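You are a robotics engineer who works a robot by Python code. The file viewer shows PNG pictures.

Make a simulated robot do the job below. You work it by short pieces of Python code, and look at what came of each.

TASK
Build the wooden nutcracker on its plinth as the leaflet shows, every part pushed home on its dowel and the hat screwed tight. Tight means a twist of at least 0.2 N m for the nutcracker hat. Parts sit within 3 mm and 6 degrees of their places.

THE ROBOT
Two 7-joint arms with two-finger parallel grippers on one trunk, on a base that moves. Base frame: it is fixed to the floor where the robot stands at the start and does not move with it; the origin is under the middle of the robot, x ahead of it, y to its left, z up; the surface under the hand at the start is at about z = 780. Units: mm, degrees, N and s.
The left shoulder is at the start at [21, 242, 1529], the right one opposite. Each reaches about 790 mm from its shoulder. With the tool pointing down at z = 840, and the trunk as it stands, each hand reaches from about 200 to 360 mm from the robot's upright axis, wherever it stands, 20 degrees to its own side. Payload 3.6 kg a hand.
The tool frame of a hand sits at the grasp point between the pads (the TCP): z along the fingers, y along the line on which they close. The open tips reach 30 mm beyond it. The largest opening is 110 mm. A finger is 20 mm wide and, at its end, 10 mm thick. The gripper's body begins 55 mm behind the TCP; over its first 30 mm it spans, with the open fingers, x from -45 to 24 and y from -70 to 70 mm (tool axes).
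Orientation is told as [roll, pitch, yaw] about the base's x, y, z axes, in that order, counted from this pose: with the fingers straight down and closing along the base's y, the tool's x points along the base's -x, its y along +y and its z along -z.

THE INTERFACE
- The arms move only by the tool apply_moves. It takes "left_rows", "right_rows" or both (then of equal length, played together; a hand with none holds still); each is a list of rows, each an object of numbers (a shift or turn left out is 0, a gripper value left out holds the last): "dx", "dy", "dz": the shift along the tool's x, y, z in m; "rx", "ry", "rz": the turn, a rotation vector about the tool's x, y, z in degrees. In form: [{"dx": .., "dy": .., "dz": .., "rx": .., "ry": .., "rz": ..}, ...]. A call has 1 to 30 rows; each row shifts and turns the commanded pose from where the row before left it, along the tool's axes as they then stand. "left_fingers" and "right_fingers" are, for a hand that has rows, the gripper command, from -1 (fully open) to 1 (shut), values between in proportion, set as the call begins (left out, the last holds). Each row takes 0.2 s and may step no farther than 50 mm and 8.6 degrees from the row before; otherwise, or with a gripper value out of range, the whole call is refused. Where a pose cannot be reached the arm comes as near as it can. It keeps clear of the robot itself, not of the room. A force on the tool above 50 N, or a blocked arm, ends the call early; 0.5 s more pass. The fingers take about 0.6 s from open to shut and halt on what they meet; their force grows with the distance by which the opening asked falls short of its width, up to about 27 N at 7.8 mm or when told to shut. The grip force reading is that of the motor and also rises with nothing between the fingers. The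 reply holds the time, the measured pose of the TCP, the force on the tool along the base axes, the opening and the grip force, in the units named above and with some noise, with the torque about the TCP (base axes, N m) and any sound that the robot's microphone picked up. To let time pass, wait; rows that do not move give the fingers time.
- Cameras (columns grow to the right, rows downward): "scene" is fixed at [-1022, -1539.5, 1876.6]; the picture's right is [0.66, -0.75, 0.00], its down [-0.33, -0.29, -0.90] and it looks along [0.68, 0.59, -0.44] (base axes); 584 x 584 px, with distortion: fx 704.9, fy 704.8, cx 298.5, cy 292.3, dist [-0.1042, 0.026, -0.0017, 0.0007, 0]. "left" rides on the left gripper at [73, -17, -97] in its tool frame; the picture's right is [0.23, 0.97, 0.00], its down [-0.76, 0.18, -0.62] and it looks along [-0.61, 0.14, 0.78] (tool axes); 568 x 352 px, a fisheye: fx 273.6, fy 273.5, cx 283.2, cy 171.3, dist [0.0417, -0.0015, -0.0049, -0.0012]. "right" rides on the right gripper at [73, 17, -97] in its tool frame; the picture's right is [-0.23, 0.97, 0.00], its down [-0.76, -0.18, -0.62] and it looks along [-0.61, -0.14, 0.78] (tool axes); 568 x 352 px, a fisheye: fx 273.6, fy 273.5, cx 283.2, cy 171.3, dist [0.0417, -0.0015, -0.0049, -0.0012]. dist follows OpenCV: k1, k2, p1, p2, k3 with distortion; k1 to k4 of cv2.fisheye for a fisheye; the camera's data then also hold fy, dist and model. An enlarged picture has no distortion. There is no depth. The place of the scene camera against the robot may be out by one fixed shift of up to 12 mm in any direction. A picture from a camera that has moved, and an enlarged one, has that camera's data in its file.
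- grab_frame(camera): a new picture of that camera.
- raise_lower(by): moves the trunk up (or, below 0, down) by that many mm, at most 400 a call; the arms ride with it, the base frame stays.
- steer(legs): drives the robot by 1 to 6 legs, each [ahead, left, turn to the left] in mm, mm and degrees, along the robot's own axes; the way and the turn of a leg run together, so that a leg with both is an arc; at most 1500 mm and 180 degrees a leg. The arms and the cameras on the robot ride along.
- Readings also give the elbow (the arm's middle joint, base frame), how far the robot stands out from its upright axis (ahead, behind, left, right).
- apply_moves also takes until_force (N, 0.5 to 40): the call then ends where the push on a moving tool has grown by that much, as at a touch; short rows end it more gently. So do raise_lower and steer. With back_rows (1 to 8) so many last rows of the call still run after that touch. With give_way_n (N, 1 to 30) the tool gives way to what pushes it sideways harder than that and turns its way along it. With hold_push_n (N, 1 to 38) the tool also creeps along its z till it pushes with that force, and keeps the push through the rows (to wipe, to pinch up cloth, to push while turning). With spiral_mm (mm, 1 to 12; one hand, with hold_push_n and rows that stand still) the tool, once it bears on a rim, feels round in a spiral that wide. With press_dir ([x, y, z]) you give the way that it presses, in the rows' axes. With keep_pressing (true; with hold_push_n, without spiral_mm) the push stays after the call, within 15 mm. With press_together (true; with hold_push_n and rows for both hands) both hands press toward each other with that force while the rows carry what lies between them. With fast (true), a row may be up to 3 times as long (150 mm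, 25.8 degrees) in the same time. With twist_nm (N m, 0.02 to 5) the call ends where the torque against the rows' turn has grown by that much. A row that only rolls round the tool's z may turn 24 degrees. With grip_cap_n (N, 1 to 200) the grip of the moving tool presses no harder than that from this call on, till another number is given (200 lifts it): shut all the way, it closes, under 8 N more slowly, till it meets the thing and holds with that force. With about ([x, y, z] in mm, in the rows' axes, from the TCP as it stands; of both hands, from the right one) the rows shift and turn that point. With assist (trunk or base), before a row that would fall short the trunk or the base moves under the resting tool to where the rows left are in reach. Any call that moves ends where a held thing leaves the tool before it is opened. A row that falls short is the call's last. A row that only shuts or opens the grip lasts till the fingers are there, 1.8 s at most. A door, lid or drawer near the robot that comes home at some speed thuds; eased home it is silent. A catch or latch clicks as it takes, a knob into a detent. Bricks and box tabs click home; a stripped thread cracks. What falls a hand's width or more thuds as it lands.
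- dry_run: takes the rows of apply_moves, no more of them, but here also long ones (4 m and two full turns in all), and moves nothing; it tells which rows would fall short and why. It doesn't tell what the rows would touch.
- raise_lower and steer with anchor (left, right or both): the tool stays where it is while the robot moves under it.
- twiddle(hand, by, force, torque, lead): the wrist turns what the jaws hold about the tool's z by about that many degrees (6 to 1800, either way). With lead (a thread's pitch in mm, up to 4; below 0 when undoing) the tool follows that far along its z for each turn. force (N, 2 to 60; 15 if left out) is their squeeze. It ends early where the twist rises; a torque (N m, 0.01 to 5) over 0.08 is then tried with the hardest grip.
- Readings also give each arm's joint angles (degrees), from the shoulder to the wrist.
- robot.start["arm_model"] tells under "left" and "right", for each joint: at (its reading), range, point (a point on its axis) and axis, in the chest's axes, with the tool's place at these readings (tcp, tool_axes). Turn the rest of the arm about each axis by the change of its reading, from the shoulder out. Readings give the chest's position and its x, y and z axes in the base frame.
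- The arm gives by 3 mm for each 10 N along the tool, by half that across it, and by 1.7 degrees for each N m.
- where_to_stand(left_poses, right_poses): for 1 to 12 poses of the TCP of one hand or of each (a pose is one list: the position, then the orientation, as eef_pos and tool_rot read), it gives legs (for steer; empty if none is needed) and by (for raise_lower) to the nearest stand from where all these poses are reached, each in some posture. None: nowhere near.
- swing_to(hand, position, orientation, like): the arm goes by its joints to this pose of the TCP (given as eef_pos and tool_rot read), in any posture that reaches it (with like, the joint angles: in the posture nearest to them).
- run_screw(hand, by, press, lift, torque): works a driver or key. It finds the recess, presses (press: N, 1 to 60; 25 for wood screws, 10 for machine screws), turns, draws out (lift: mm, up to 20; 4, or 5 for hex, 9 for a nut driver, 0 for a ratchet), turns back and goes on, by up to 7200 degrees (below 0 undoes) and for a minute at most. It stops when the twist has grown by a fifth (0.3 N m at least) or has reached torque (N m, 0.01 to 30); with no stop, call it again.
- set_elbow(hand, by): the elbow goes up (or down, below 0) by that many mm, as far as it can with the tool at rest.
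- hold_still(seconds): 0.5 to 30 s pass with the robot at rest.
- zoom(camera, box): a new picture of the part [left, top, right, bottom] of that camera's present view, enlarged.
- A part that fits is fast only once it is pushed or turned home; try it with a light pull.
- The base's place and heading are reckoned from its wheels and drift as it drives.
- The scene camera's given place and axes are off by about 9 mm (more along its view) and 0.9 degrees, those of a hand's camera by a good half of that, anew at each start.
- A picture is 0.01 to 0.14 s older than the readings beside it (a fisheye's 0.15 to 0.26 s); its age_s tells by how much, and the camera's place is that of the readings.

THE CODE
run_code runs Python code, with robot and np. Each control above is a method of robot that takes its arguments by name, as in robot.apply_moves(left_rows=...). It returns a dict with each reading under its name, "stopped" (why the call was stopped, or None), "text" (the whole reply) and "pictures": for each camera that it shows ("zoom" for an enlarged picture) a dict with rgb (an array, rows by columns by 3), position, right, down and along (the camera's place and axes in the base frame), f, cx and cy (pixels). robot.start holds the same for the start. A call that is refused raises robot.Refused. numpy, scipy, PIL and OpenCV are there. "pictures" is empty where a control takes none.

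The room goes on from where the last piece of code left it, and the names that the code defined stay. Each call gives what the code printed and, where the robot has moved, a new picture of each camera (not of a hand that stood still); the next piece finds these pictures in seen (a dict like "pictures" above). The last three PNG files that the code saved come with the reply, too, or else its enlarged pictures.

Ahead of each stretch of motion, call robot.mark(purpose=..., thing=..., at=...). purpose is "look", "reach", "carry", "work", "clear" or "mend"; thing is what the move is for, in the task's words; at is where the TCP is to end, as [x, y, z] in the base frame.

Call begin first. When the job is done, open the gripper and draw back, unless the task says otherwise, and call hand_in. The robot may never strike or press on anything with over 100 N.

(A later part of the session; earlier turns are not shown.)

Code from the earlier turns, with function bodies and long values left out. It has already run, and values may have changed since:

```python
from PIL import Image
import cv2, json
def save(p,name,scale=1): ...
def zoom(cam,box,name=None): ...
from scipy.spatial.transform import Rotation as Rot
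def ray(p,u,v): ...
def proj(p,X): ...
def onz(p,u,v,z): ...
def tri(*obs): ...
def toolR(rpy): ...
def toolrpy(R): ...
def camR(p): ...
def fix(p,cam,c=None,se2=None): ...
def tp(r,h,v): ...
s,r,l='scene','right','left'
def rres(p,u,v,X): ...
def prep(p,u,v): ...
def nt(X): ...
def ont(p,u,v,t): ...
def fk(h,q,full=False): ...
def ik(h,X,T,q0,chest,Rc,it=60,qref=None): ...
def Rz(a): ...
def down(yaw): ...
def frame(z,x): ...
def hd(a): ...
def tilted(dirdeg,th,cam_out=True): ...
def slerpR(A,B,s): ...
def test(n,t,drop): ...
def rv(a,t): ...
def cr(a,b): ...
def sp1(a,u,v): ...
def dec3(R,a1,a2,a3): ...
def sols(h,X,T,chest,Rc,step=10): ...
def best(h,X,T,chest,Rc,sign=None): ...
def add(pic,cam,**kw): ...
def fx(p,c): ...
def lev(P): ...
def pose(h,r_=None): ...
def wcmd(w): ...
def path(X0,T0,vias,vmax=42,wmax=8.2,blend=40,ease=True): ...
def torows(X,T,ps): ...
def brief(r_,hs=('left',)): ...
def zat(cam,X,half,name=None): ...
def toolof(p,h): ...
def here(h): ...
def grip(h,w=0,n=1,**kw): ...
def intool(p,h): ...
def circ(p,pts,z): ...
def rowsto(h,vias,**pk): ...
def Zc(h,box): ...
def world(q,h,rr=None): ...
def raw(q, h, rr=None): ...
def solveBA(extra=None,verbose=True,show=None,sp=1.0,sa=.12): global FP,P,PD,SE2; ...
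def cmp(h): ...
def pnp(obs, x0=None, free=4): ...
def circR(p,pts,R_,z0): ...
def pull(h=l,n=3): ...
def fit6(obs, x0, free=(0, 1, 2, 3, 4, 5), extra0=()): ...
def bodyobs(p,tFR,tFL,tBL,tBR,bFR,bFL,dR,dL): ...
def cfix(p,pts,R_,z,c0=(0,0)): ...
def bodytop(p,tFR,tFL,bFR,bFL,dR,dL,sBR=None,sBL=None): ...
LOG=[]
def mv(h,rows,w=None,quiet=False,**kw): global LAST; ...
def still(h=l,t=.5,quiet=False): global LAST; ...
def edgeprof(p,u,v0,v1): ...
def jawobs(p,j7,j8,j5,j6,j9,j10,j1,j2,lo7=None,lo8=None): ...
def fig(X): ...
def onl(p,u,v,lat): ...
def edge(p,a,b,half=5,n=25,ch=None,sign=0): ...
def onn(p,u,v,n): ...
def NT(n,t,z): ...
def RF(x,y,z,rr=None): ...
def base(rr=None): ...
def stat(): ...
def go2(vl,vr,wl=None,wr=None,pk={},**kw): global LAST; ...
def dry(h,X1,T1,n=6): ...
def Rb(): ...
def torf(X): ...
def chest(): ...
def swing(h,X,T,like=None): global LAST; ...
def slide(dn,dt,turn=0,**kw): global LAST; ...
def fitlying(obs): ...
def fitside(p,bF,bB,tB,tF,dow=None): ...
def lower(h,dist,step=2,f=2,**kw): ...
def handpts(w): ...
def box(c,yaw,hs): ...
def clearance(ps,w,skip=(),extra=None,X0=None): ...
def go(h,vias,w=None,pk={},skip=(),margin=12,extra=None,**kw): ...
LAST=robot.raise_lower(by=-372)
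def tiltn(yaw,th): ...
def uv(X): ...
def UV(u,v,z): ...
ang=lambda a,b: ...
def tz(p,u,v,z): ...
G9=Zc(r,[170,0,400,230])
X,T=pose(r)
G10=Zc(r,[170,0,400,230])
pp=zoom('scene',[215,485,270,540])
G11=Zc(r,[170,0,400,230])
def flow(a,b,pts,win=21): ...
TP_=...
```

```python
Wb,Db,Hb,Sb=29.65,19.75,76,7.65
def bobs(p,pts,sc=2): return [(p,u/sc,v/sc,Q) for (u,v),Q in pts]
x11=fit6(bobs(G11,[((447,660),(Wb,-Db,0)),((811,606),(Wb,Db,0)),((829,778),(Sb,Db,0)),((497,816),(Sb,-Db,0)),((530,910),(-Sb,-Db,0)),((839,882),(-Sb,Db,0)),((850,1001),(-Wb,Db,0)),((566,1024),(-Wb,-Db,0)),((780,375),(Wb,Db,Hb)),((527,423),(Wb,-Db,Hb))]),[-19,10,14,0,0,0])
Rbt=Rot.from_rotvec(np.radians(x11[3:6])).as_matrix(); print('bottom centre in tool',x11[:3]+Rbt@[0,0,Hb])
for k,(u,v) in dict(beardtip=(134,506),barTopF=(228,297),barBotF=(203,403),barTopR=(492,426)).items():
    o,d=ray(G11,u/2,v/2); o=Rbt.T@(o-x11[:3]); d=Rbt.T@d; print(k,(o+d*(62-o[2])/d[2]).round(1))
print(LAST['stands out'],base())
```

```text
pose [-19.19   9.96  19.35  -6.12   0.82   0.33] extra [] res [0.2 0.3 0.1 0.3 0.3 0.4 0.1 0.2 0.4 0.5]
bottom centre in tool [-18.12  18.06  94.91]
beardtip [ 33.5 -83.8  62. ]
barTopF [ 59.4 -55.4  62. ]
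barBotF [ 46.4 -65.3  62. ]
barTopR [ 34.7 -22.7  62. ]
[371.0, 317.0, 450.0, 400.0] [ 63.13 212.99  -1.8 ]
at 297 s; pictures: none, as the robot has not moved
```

```python
Tset=down(163)@Rbt.T; bc=x11[:3]+Rbt@[0,0,Hb]
Xset=NT(590,-3,785)-Tset@bc; print(nt(Xset),toolrpy(Tset))
LOAD=np.array([[x_,y_,z_] for x_ in (-50,12) for y_ in (-3,40) for z_ in (20,97)]+[[42,-40,100],[15,-68,103],[-45,-40,100]],float)
X,T=pose(r)
robot.mark(purpose='mend',thing='jaw, body and toy arm',at=[float(v) for v in Xset])
go(r,[(X+[0,0,190]+NT(8,25,0),T)],pk=dict(vmax=28),skip=('front',),quiet=True)
assert LAST['right_grip_width']>61 and 'heard' not in LAST['text']
LAST=robot.raise_lower(by=372); LOG.append(LAST['text']); brief(LAST,(r,))
assert LAST['right_grip_width']>61 and 'heard' not in LAST['text'] and not LAST['stopped']
go(r,[(NT(335,-45,800),T,80),(NT(375,-35,965),T,70),(Xset+NT(-35,0,100),Tset,50),(Xset+[0,0,14],Tset)],pk=dict(vmax=34),extra=LOAD,margin=5)
still(r,quiet=True); RG12=LAST
G12=Zc(r,[170,0,400,230]); save(G12,'a.png',2)
pp=zoom('scene',[245,245,345,345]); save(pp,'b.png',1.5)
```

```text
[608.3    7.27 881.03] [ -6.12  -0.8  163.37]
t 304.6 stopped: None
  right [257.1, -173.3, 666.1] [0.0, 0.1, 162.7] F [0.8, 0.3, -0.7] M [-0.01, -0.03, -0.02] w 62.4 15.0 q [24.0, 47.5, -80.0, 95.5, 49.7, -64.8, -107.9] elb [69.7, -298.1, 1039.1]
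  > stops so far: 2, the hardest at 56 N
near {'top': 14, 'front': 34, 'tray': -1, 'arm1': 18, 'block': 19, 'head': 11, 'hat': 27}
Traceback (most recent call last):
  File "code152", line 10, in <module>
    go(r,[(NT(335,-45,800),T,80),(NT(375,-35,965),T,70),(Xset+NT(-35,0,100),Tset,50),(Xset+[0,0,14],Tset)],pk=dict(vmax=34),extra=LOAD,margin=5)
    ~~^^^^^^^^^^^^^^^^^^^^^^^^^^^^^^^^^^^^^^^^^^^^^^^^^^^^^^^^^^^^^^^^^^^^^^^^^^^^^^^^^^^^^^^^^^^^^^^^^^^^^^^^^^^^^^^^^^^^^^^^^^^^^^^^^^^^^^^^^^
  File "code121", line 37, in go
    if min(cl.values())<margin: raise RuntimeError('too near')
                                ^^^^^^^^^^^^^^^^^^^^^^^^^^^^^^
RuntimeError: too near
at 305 s; pictures: scene, right, left
```

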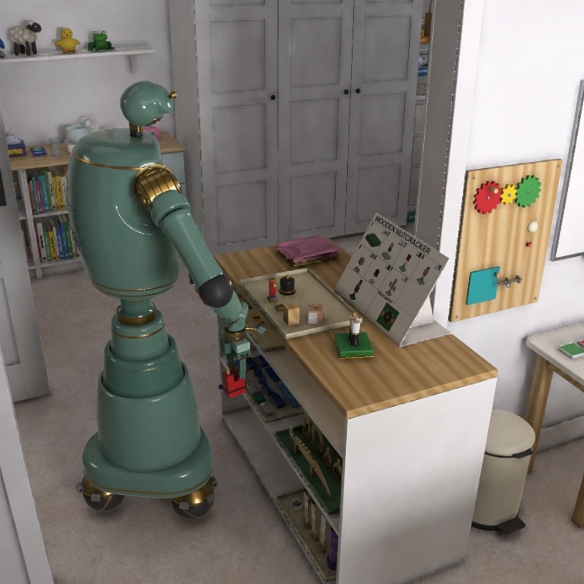

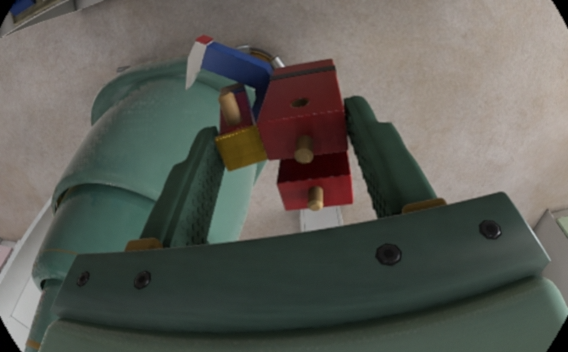

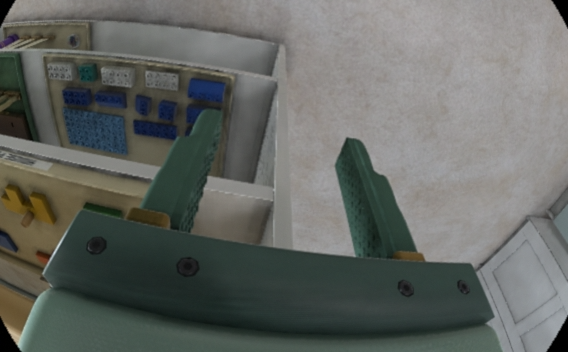

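```python
T=pose(r)[1]
go(r,[(NT(335,-45,800),T,80),(NT(375,-35,975),T,70),(Xset+NT(-25,0,110),Tset,50),(Xset+[0,0,14],Tset)],pk=dict(vmax=36),extra=LOAD,margin=3,skip=('tray',))
still(r,quiet=True); RG12=LAST
G12=Zc(r,[170,0,400,230]); save(G12,'a.png',2)
pp=zoom('scene',[245,245,345,345]); save(pp,'b.png',1.5)
```

```text
near {'top': 14, 'front': 34, 'arm1': 27, 'block': 26, 'head': 11, 'hat': 30}
t 310.7 stopped: None
  right [561.1, -240.1, 894.2] [-6.2, -0.5, 163.6] F [-0.8, 0.8, -1.1] M [-0.03, -0.02, -0.01] w 62.5 14.6 q [62.5, 25.7, -63.4, 67.1, 97.4, -103.7, -122.0] elb [269.4, -280.8, 1109.7]
  > right joints allow a turn about the tool's z of: [300.0, -50.0]
  > stops so far: 2, the hardest at 56 N
at 312 s; pictures: scene, right, a.png, b.png
```

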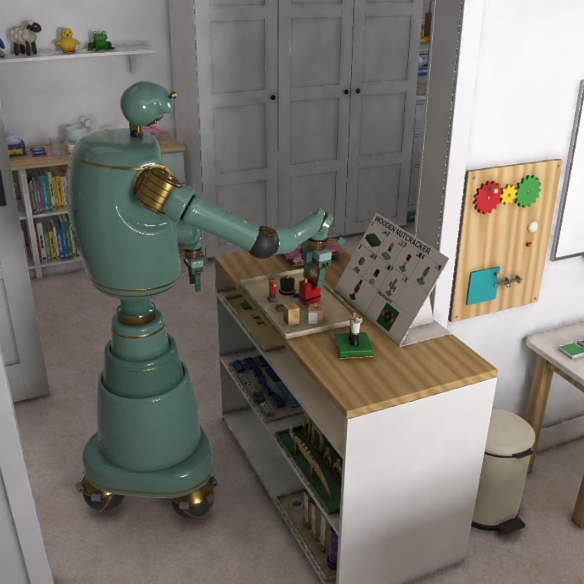

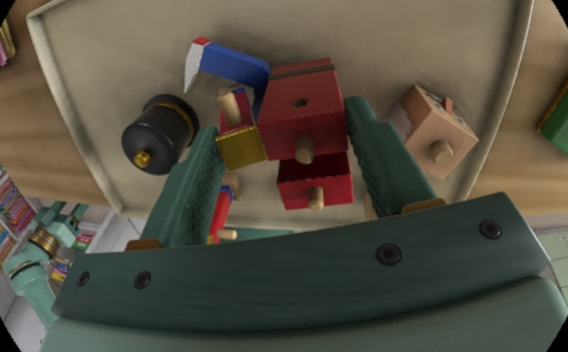

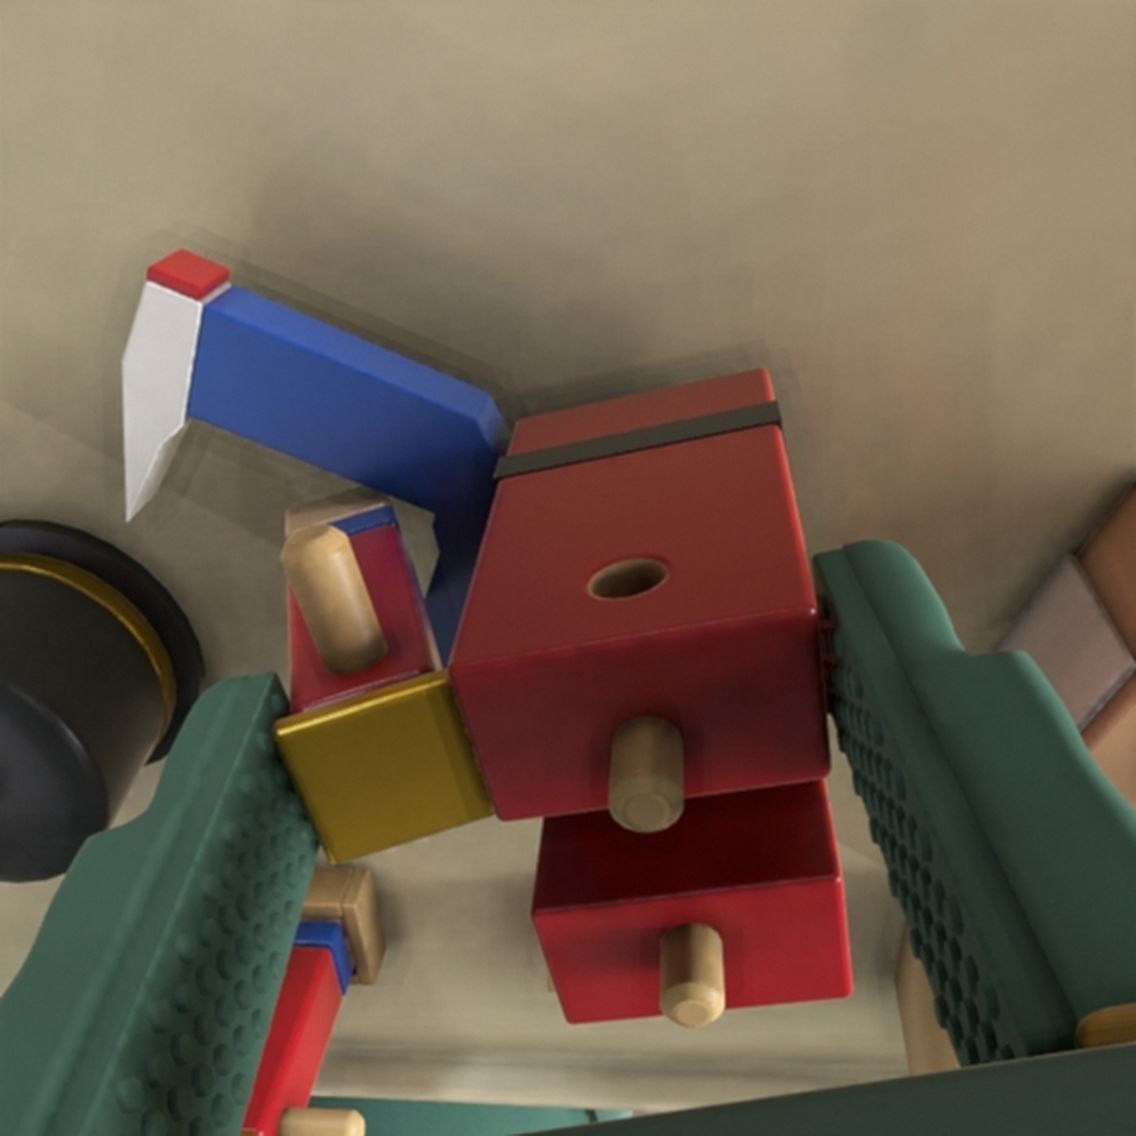

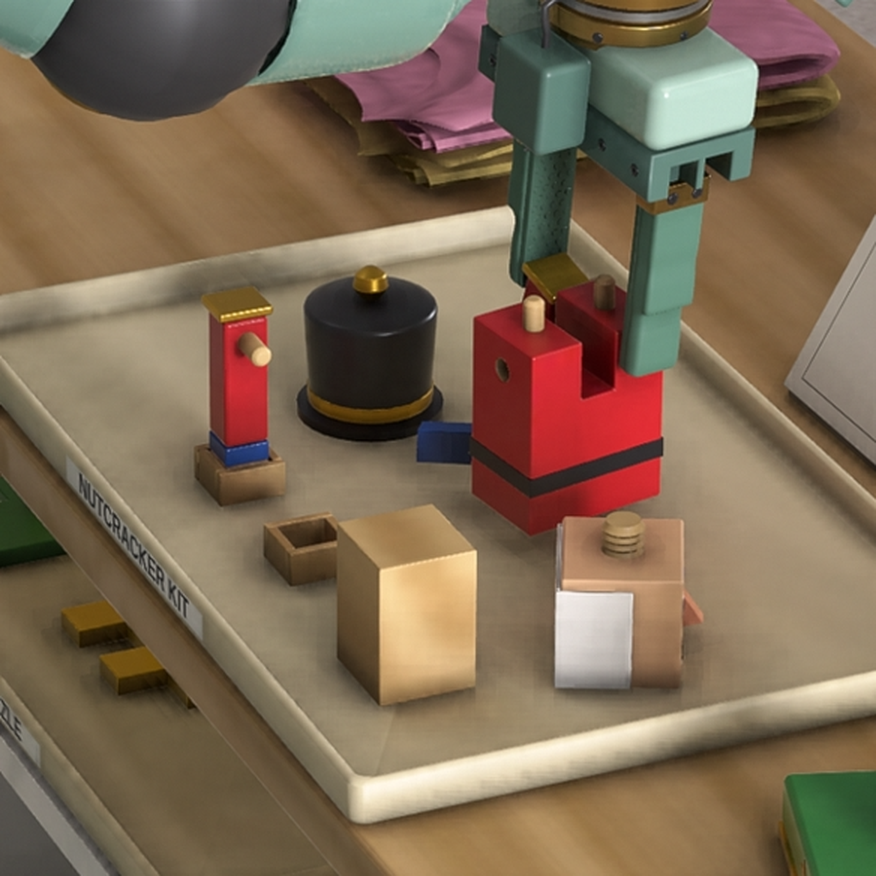

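```python
lower(r,22,step=2,f=2.5)
still(r); RG13=LAST
G13=Zc(r,[170,0,400,230]); save(G13,'a.png',2)
pp=zoom('scene',[280,265,335,320]); save(pp,'b.png',1.5)
x13=None
```

```text
t 316.8 stopped: stopped in row 10 (right hand): the force on the tool changed by as much as was asked; the commanded pose now lies on the row's line, as far along as the tool got
  right [559.1, -238.6, 878.4] [-6.2, -0.6, 163.6] F [-0.1, -1.1, -0.6] M [-0.02, -0.03, -0.01] w 62.5 14.7 q [61.1, 24.9, -63.3, 65.2, 95.3, -101.4, -124.3] elb [266.3, -278.3, 1104.9]
  > right joints allow a turn about the tool's z of: [300.0, -40.0]
  > stops so far: 2, the hardest at 56 N
  > stopped in row 10 (right hand): the force on the tool changed by as much as was asked; the commanded pose now lies on the row's line, as far along as the tool got
t 317.3 stopped: None
  right [559.2, -238.5, 878.4] [-6.2, -0.5, 163.6] F [0.3, 0.2, -0.1] M [-0.01, -0.04, -0.01] w 62.5 14.3 q [61.1, 24.9, -63.3, 65.2, 95.3, -101.4, -124.3] elb [266.3, -278.3, 1104.9]
  > stops so far: 2, the hardest at 56 N
at 318 s; pictures: scene, right, a.png, b.png
```

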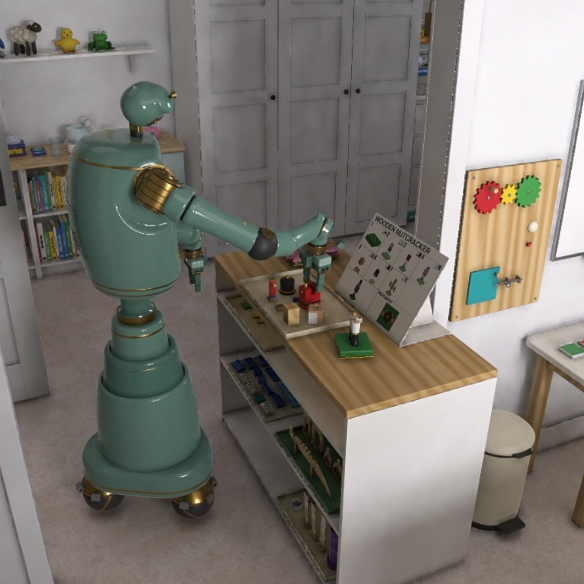

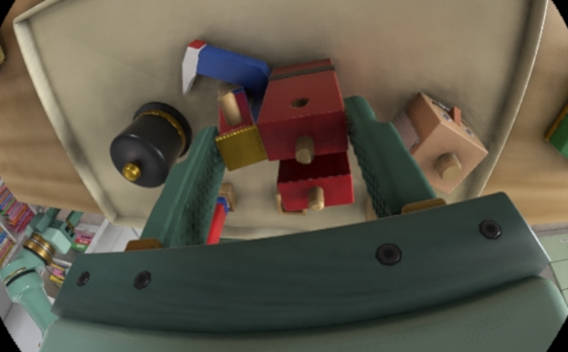

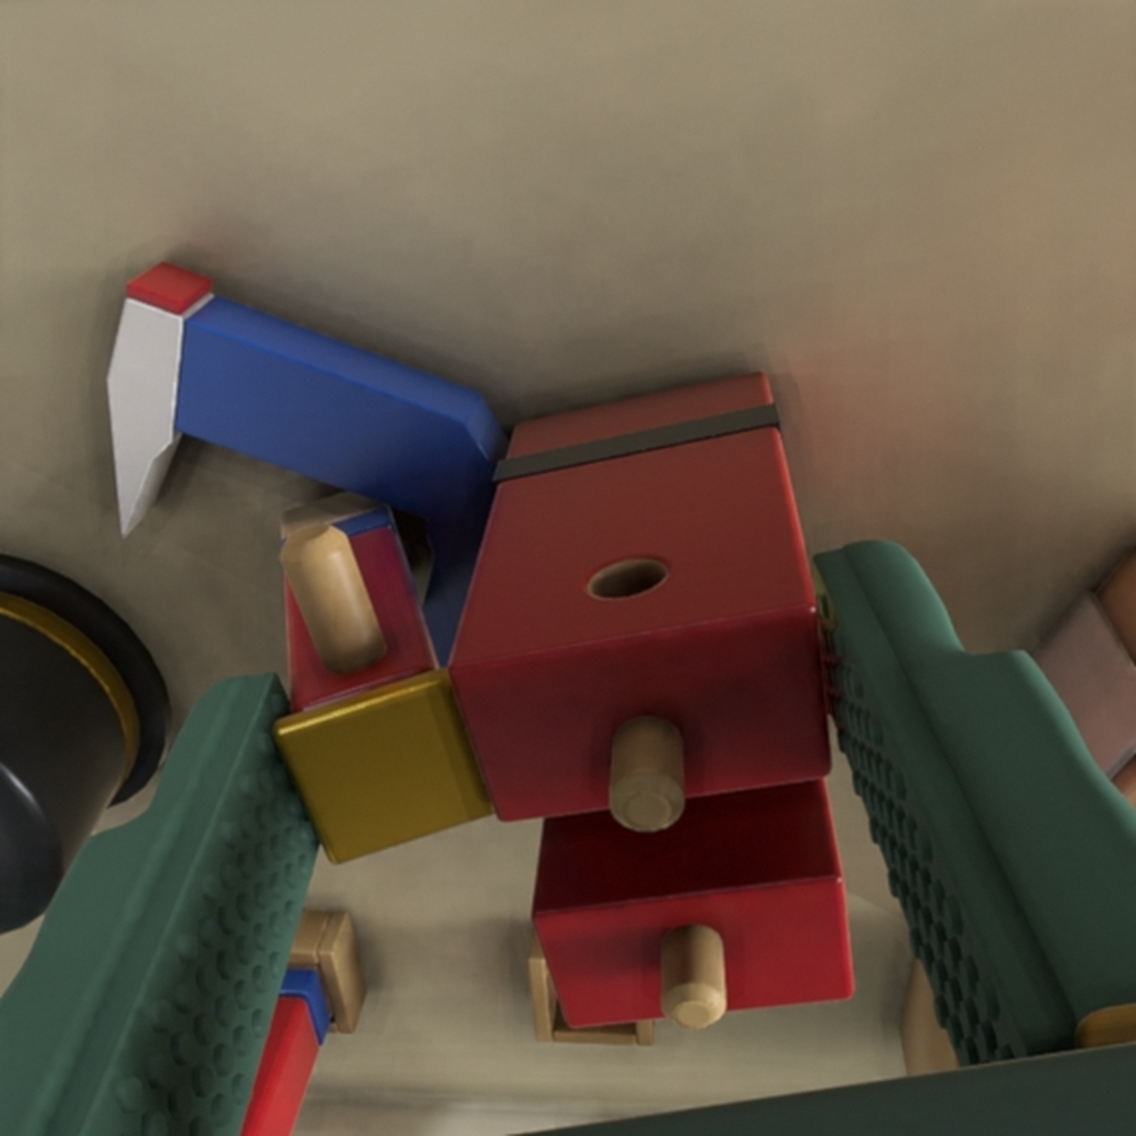

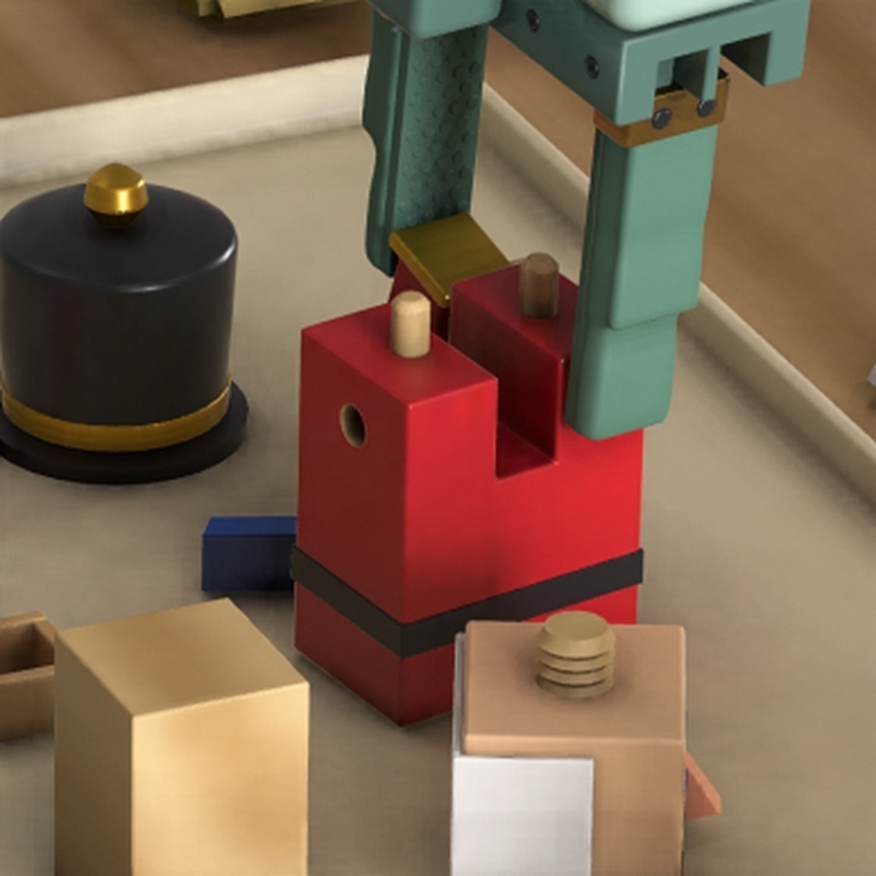

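```python
X,T=pose(r)
robot.mark(purpose='clear',thing='jaw, body and toy arm',at=[float(v) for v in X-T[:,2]*40])
grip(r,78,2)
still(r,quiet=True); RG14=LAST
G14=Zc(r,[170,0,400,230]); save(G14,'a.png',2)
```

```text
t 319.1 stopped: None
  right [559.2, -238.1, 878.5] [-6.2, -0.6, 163.6] F [0.3, -0.3, 0.4] M [-0.01, -0.01, -0.01] w 77.7 0.0 q [61.1, 24.9, -63.3, 65.2, 95.3, -101.5, -124.2] elb [266.3, -278.3, 1104.9]
  > right joints allow a turn about the tool's z of: [300.0, -40.0]
  > stops so far: 2, the hardest at 56 N
at 320 s; pictures: scene, right, a.png
```

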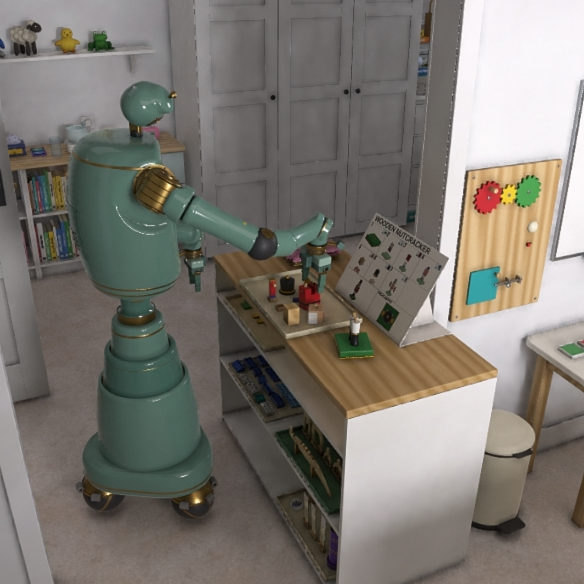

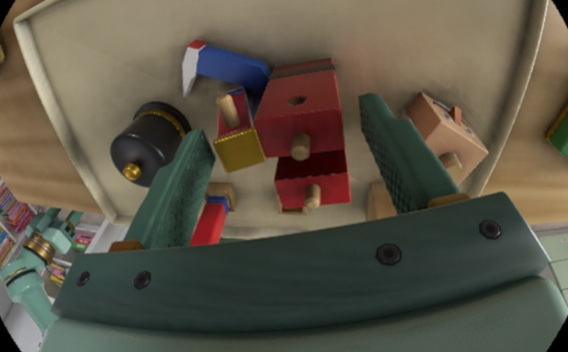

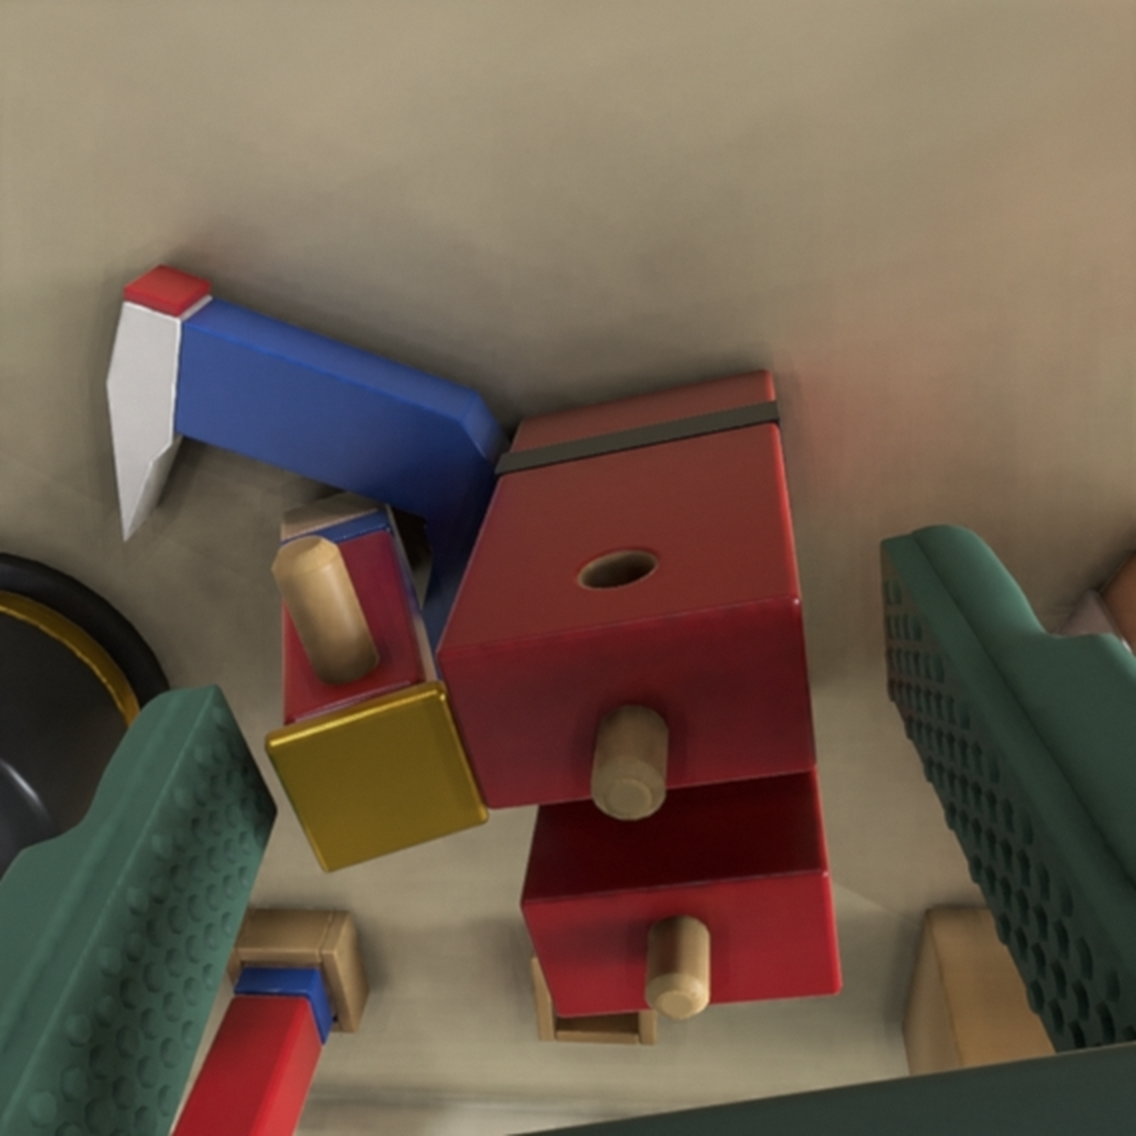

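```python
X,T=pose(r,RG14)
xb=fit6(bobs(G14,[((438,652),(Wb,-Db,0)),((800,598),(Wb,Db,0)),((816,770),(Sb,Db,0)),((489,808),(Sb,-Db,0)),((522,904),(-Sb,-Db,0)),((829,872),(-Sb,Db,0)),((841,994),(-Wb,Db,0)),((558,1014),(-Wb,-Db,0)),((772,370),(Wb,Db,Hb)),((522,417),(Wb,-Db,Hb))]),[-19,10,19,-6,0,0])
def toworld(x,X,T): return X+T@x[:3],T@Rot.from_rotvec(np.radians(x[3:6])).as_matrix()
BODYt,BODYR=toworld(xb,X,T); print('body top',nt(BODYt),toolrpy(BODYR))
xs_=fit6(bobs(G14,[((268,741),(9.6,-10.5,0)),((445,686),(9.6,10.5,0)),((489,821),(-9.6,10.5,0)),((328,872),(-9.6,-10.5,0)),((283,514),(8.9,-8.55,78))]),[0,-20,19,10,0,0])
STt,STR=toworld(xs_,X,T); print('stick top',nt(STt),toolrpy(STR),'foot',nt(STt+STR@[8.9,8.55,78]),nt(STt+STR@[-7,8.55,78]))
print(proj(G14,[xs_[:3]+Rot.from_rotvec(np.radians(xs_[3:6])).as_matrix()@np.array(q) for q in [(23.4,0,11),(8.9,0,11),(8.9,0,7)]])*2)
for k,(u,v) in dict(beardtip=(125,540),barTopF=(184,322),barBotF=(177,430),barTopR=(464,424),ridge=(107,382)).items():
    print(k,nt(onz(world(G14,r,RG14),u/2,v/2,BODYt[2]-62)).round(1))
```

```text
pose [-18.65   8.98  20.63  -6.23   0.94   0.34] extra [] res [0.2 0.2 0.3 0.3 0.4 0.2 0.1 0.2 0.3 0.4]
body top [590.47  -0.79 857.72] [  0.03   0.32 163.21]
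pose [ -2.66 -21.17  20.29  11.67   0.71   0.13] extra [] res [0.1 0.1 0.2 0.2 0. ]
stick top [602.4   31.   861.14] [-17.87   0.07 163.32] foot [609.3   47.81 784.29] [593.53  45.78 784.27]
[[310.45 565.67]
 [353.43 676.32]
 [355.28 691.38]]
beardtip [606.8  89.9 795.7]
barTopF [639.2  68.8 795.7]
barBotF [624.   74.9 795.7]
barTopR [622.   29.5 795.7]
ridge [631.8  83.7 795.7]
at 320 s; pictures: none, as the robot has not moved
```

```python
pp=zoom('scene',[335,210,455,350]); save(pp,'a.png',2)
pp=zoom('scene',[328,305,384,361]); save(pp,'b.png',2)
pics={k:v for k,v in globals().items() if isinstance(v,dict) and 'rgb' in v}
print(len(pics),list(pics))
for i,t_ in enumerate(LOG):
    if 'heard' in t_: print(i,[x for x in t_.split('\n') if x.startswith('time') or 'heard' in x or x.startswith('left_ft_force') or x.startswith('left_eef')])
```

```text
177 ['z1', 'ZA', 'ZB', 'ZC', 'RA', 'RB', 'LA', 'p', 'RC', 'RD', 'LB', 'ZG', 'ZT', 'RT1', 'RT2', 'LT1', 'LT2', 'ZD', 'LC', 'sc', 'ZW', 'B1', 'B3', 'B5', 'B6', 'C1', 'C2', 'C3', 'C4', 'C5', 'D1', 'd1', 'D2', 'D3', 'E1', 'e1', 'E2', 'rE1', 'rE2', 'rD2', 'E3', 'E4', 'F1', 'F2', 'G1', 'G2', 'G3', 'rG1', 'rG2', 'H1', 'D4', 'D5', 'D6', 'I1', 'I2', 'I3', 'J1', 'J2', 'J3', 'J5', 'K1', 'K2', 'K3', 'K4', 'L1', 'L2', 'L3', 'M1', 'M2', 'N1', 'N2', 'N3', 'ZS', 'N4', 'N5', 'N6', 'N7', 'O1', 'O2', 'O2b', 'SZ1', 'O3', 'SZ2', 'Q1', 'Q2', 'SZ3', 'SZ4', 'SZ5', 'SZ6', 'SZ7', 'LF1', 'LF2', 'SZ8', 'SZ9', 'U1', 'U2', 'U3', 'U4', 'rU2', 'rU3', 'rU4', 'u2', 'V1', 'V2', 'rV1', 'rV2', 'V3', 'V4', 'SZ', 'V5', 'V6', 'sz', 'V7', 'V8', 'V9', 'V10', 'V11', 'SZb', 'W1', 'Y1', 'Y2', 'Y3', 'Y4', 'Y5', 'Y6', 'y4', 'Z1', 'Z2', 'ZW2', 'gw', 'Z3', 'ZZ', 'Y7', 'AA1', 'Y8', 'y7', 'Y9', 'y9', 'BB1', 'b1', 'BB2', 'b2', 'BB3', 'BB4', 'BB5', 'CC1', 'CC2', 'CC3', 'CC4',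 'CC5', 'CC6', 'DD1', 'Y10', 'DD2', 'EE1', 'EE2', 'W2', 'pp', 'SF', 'pl', 'pr', 'g1', 'G1b', 'g1b', 'g3', 'G4', 'g4', 'G5', 'G6', 'G7', 'G8', 'G9', 'G10', 'G11', 'G12', 'G13', 'G14']
33 ['time: 132.8', 'left_eef_pos: [499.5, -299.7, 826.7]', 'left_ft_force: [-0.7, 0.6, 0.0]', 'heard: thud, thud, thud, thud']
at 320 s; pictures: a.png, b.png
```

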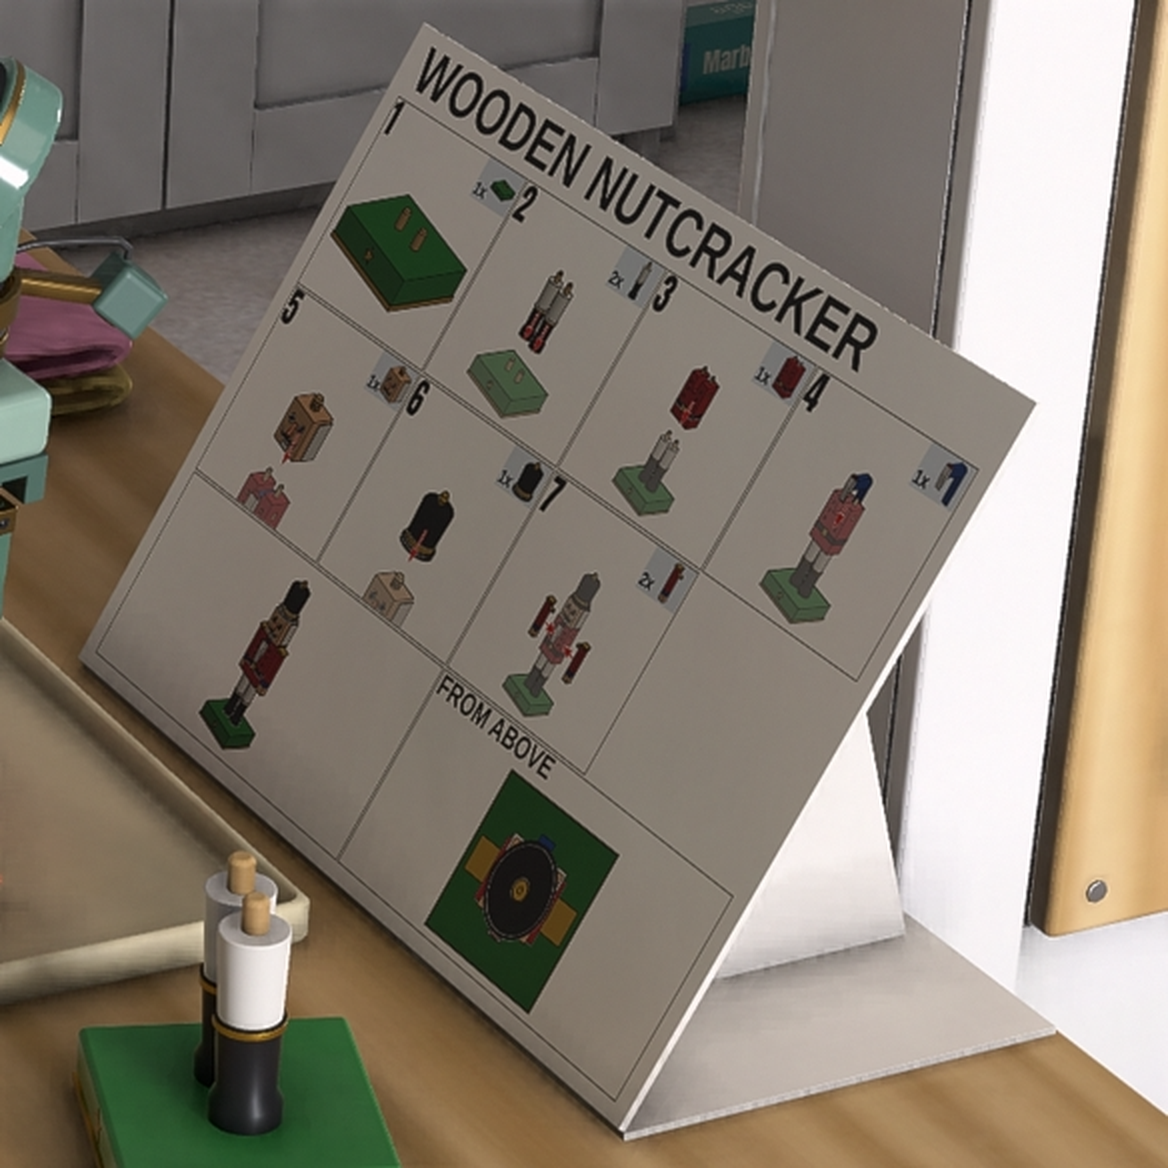

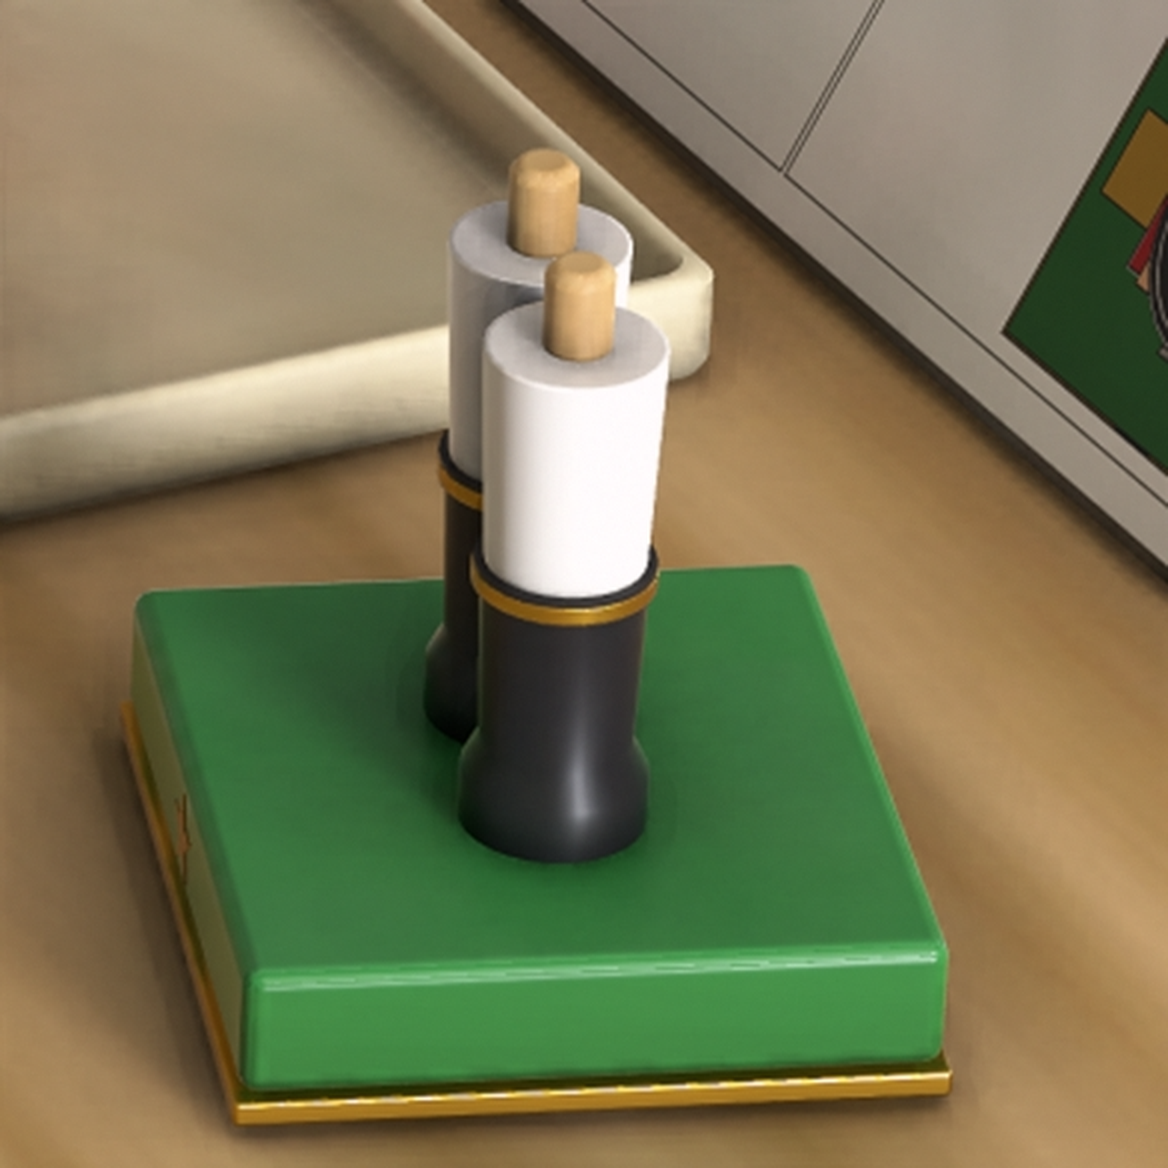

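```python
def sheet(names,cols,size=380,name='a.png'):
    rows=(len(names)+cols-1)//cols; S=Image.new('RGB',(cols*size,rows*size))
    from PIL import ImageDraw
    for i,k in enumerate(names):
        im=Image.fromarray(globals()[k]['rgb']); im.thumbnail((size,size)); ImageDraw.Draw(im).text((4,4),k,fill=(255,255,0)); S.paste(im,((i%cols)*size,(i//cols)*size))
    S.save(name)
sheet(['N1','N2','N3','ZS','N4','N5','N6','N7','O1','O2','O2b','SZ1'],4,name='a.png')
sheet(['O3','SZ2','Q1','Q2','SZ3','SZ4','SZ5','SZ6','SZ7','LF1','LF2','SZ8'],4,name='b.png')
sheet(['SZ9','U1','U2','U3','U4','V1','V3','V5','V7','V9','V11','SZb'],4,name='c.png')
```

```text
at 320 s; pictures: a.png, b.png, c.png
```

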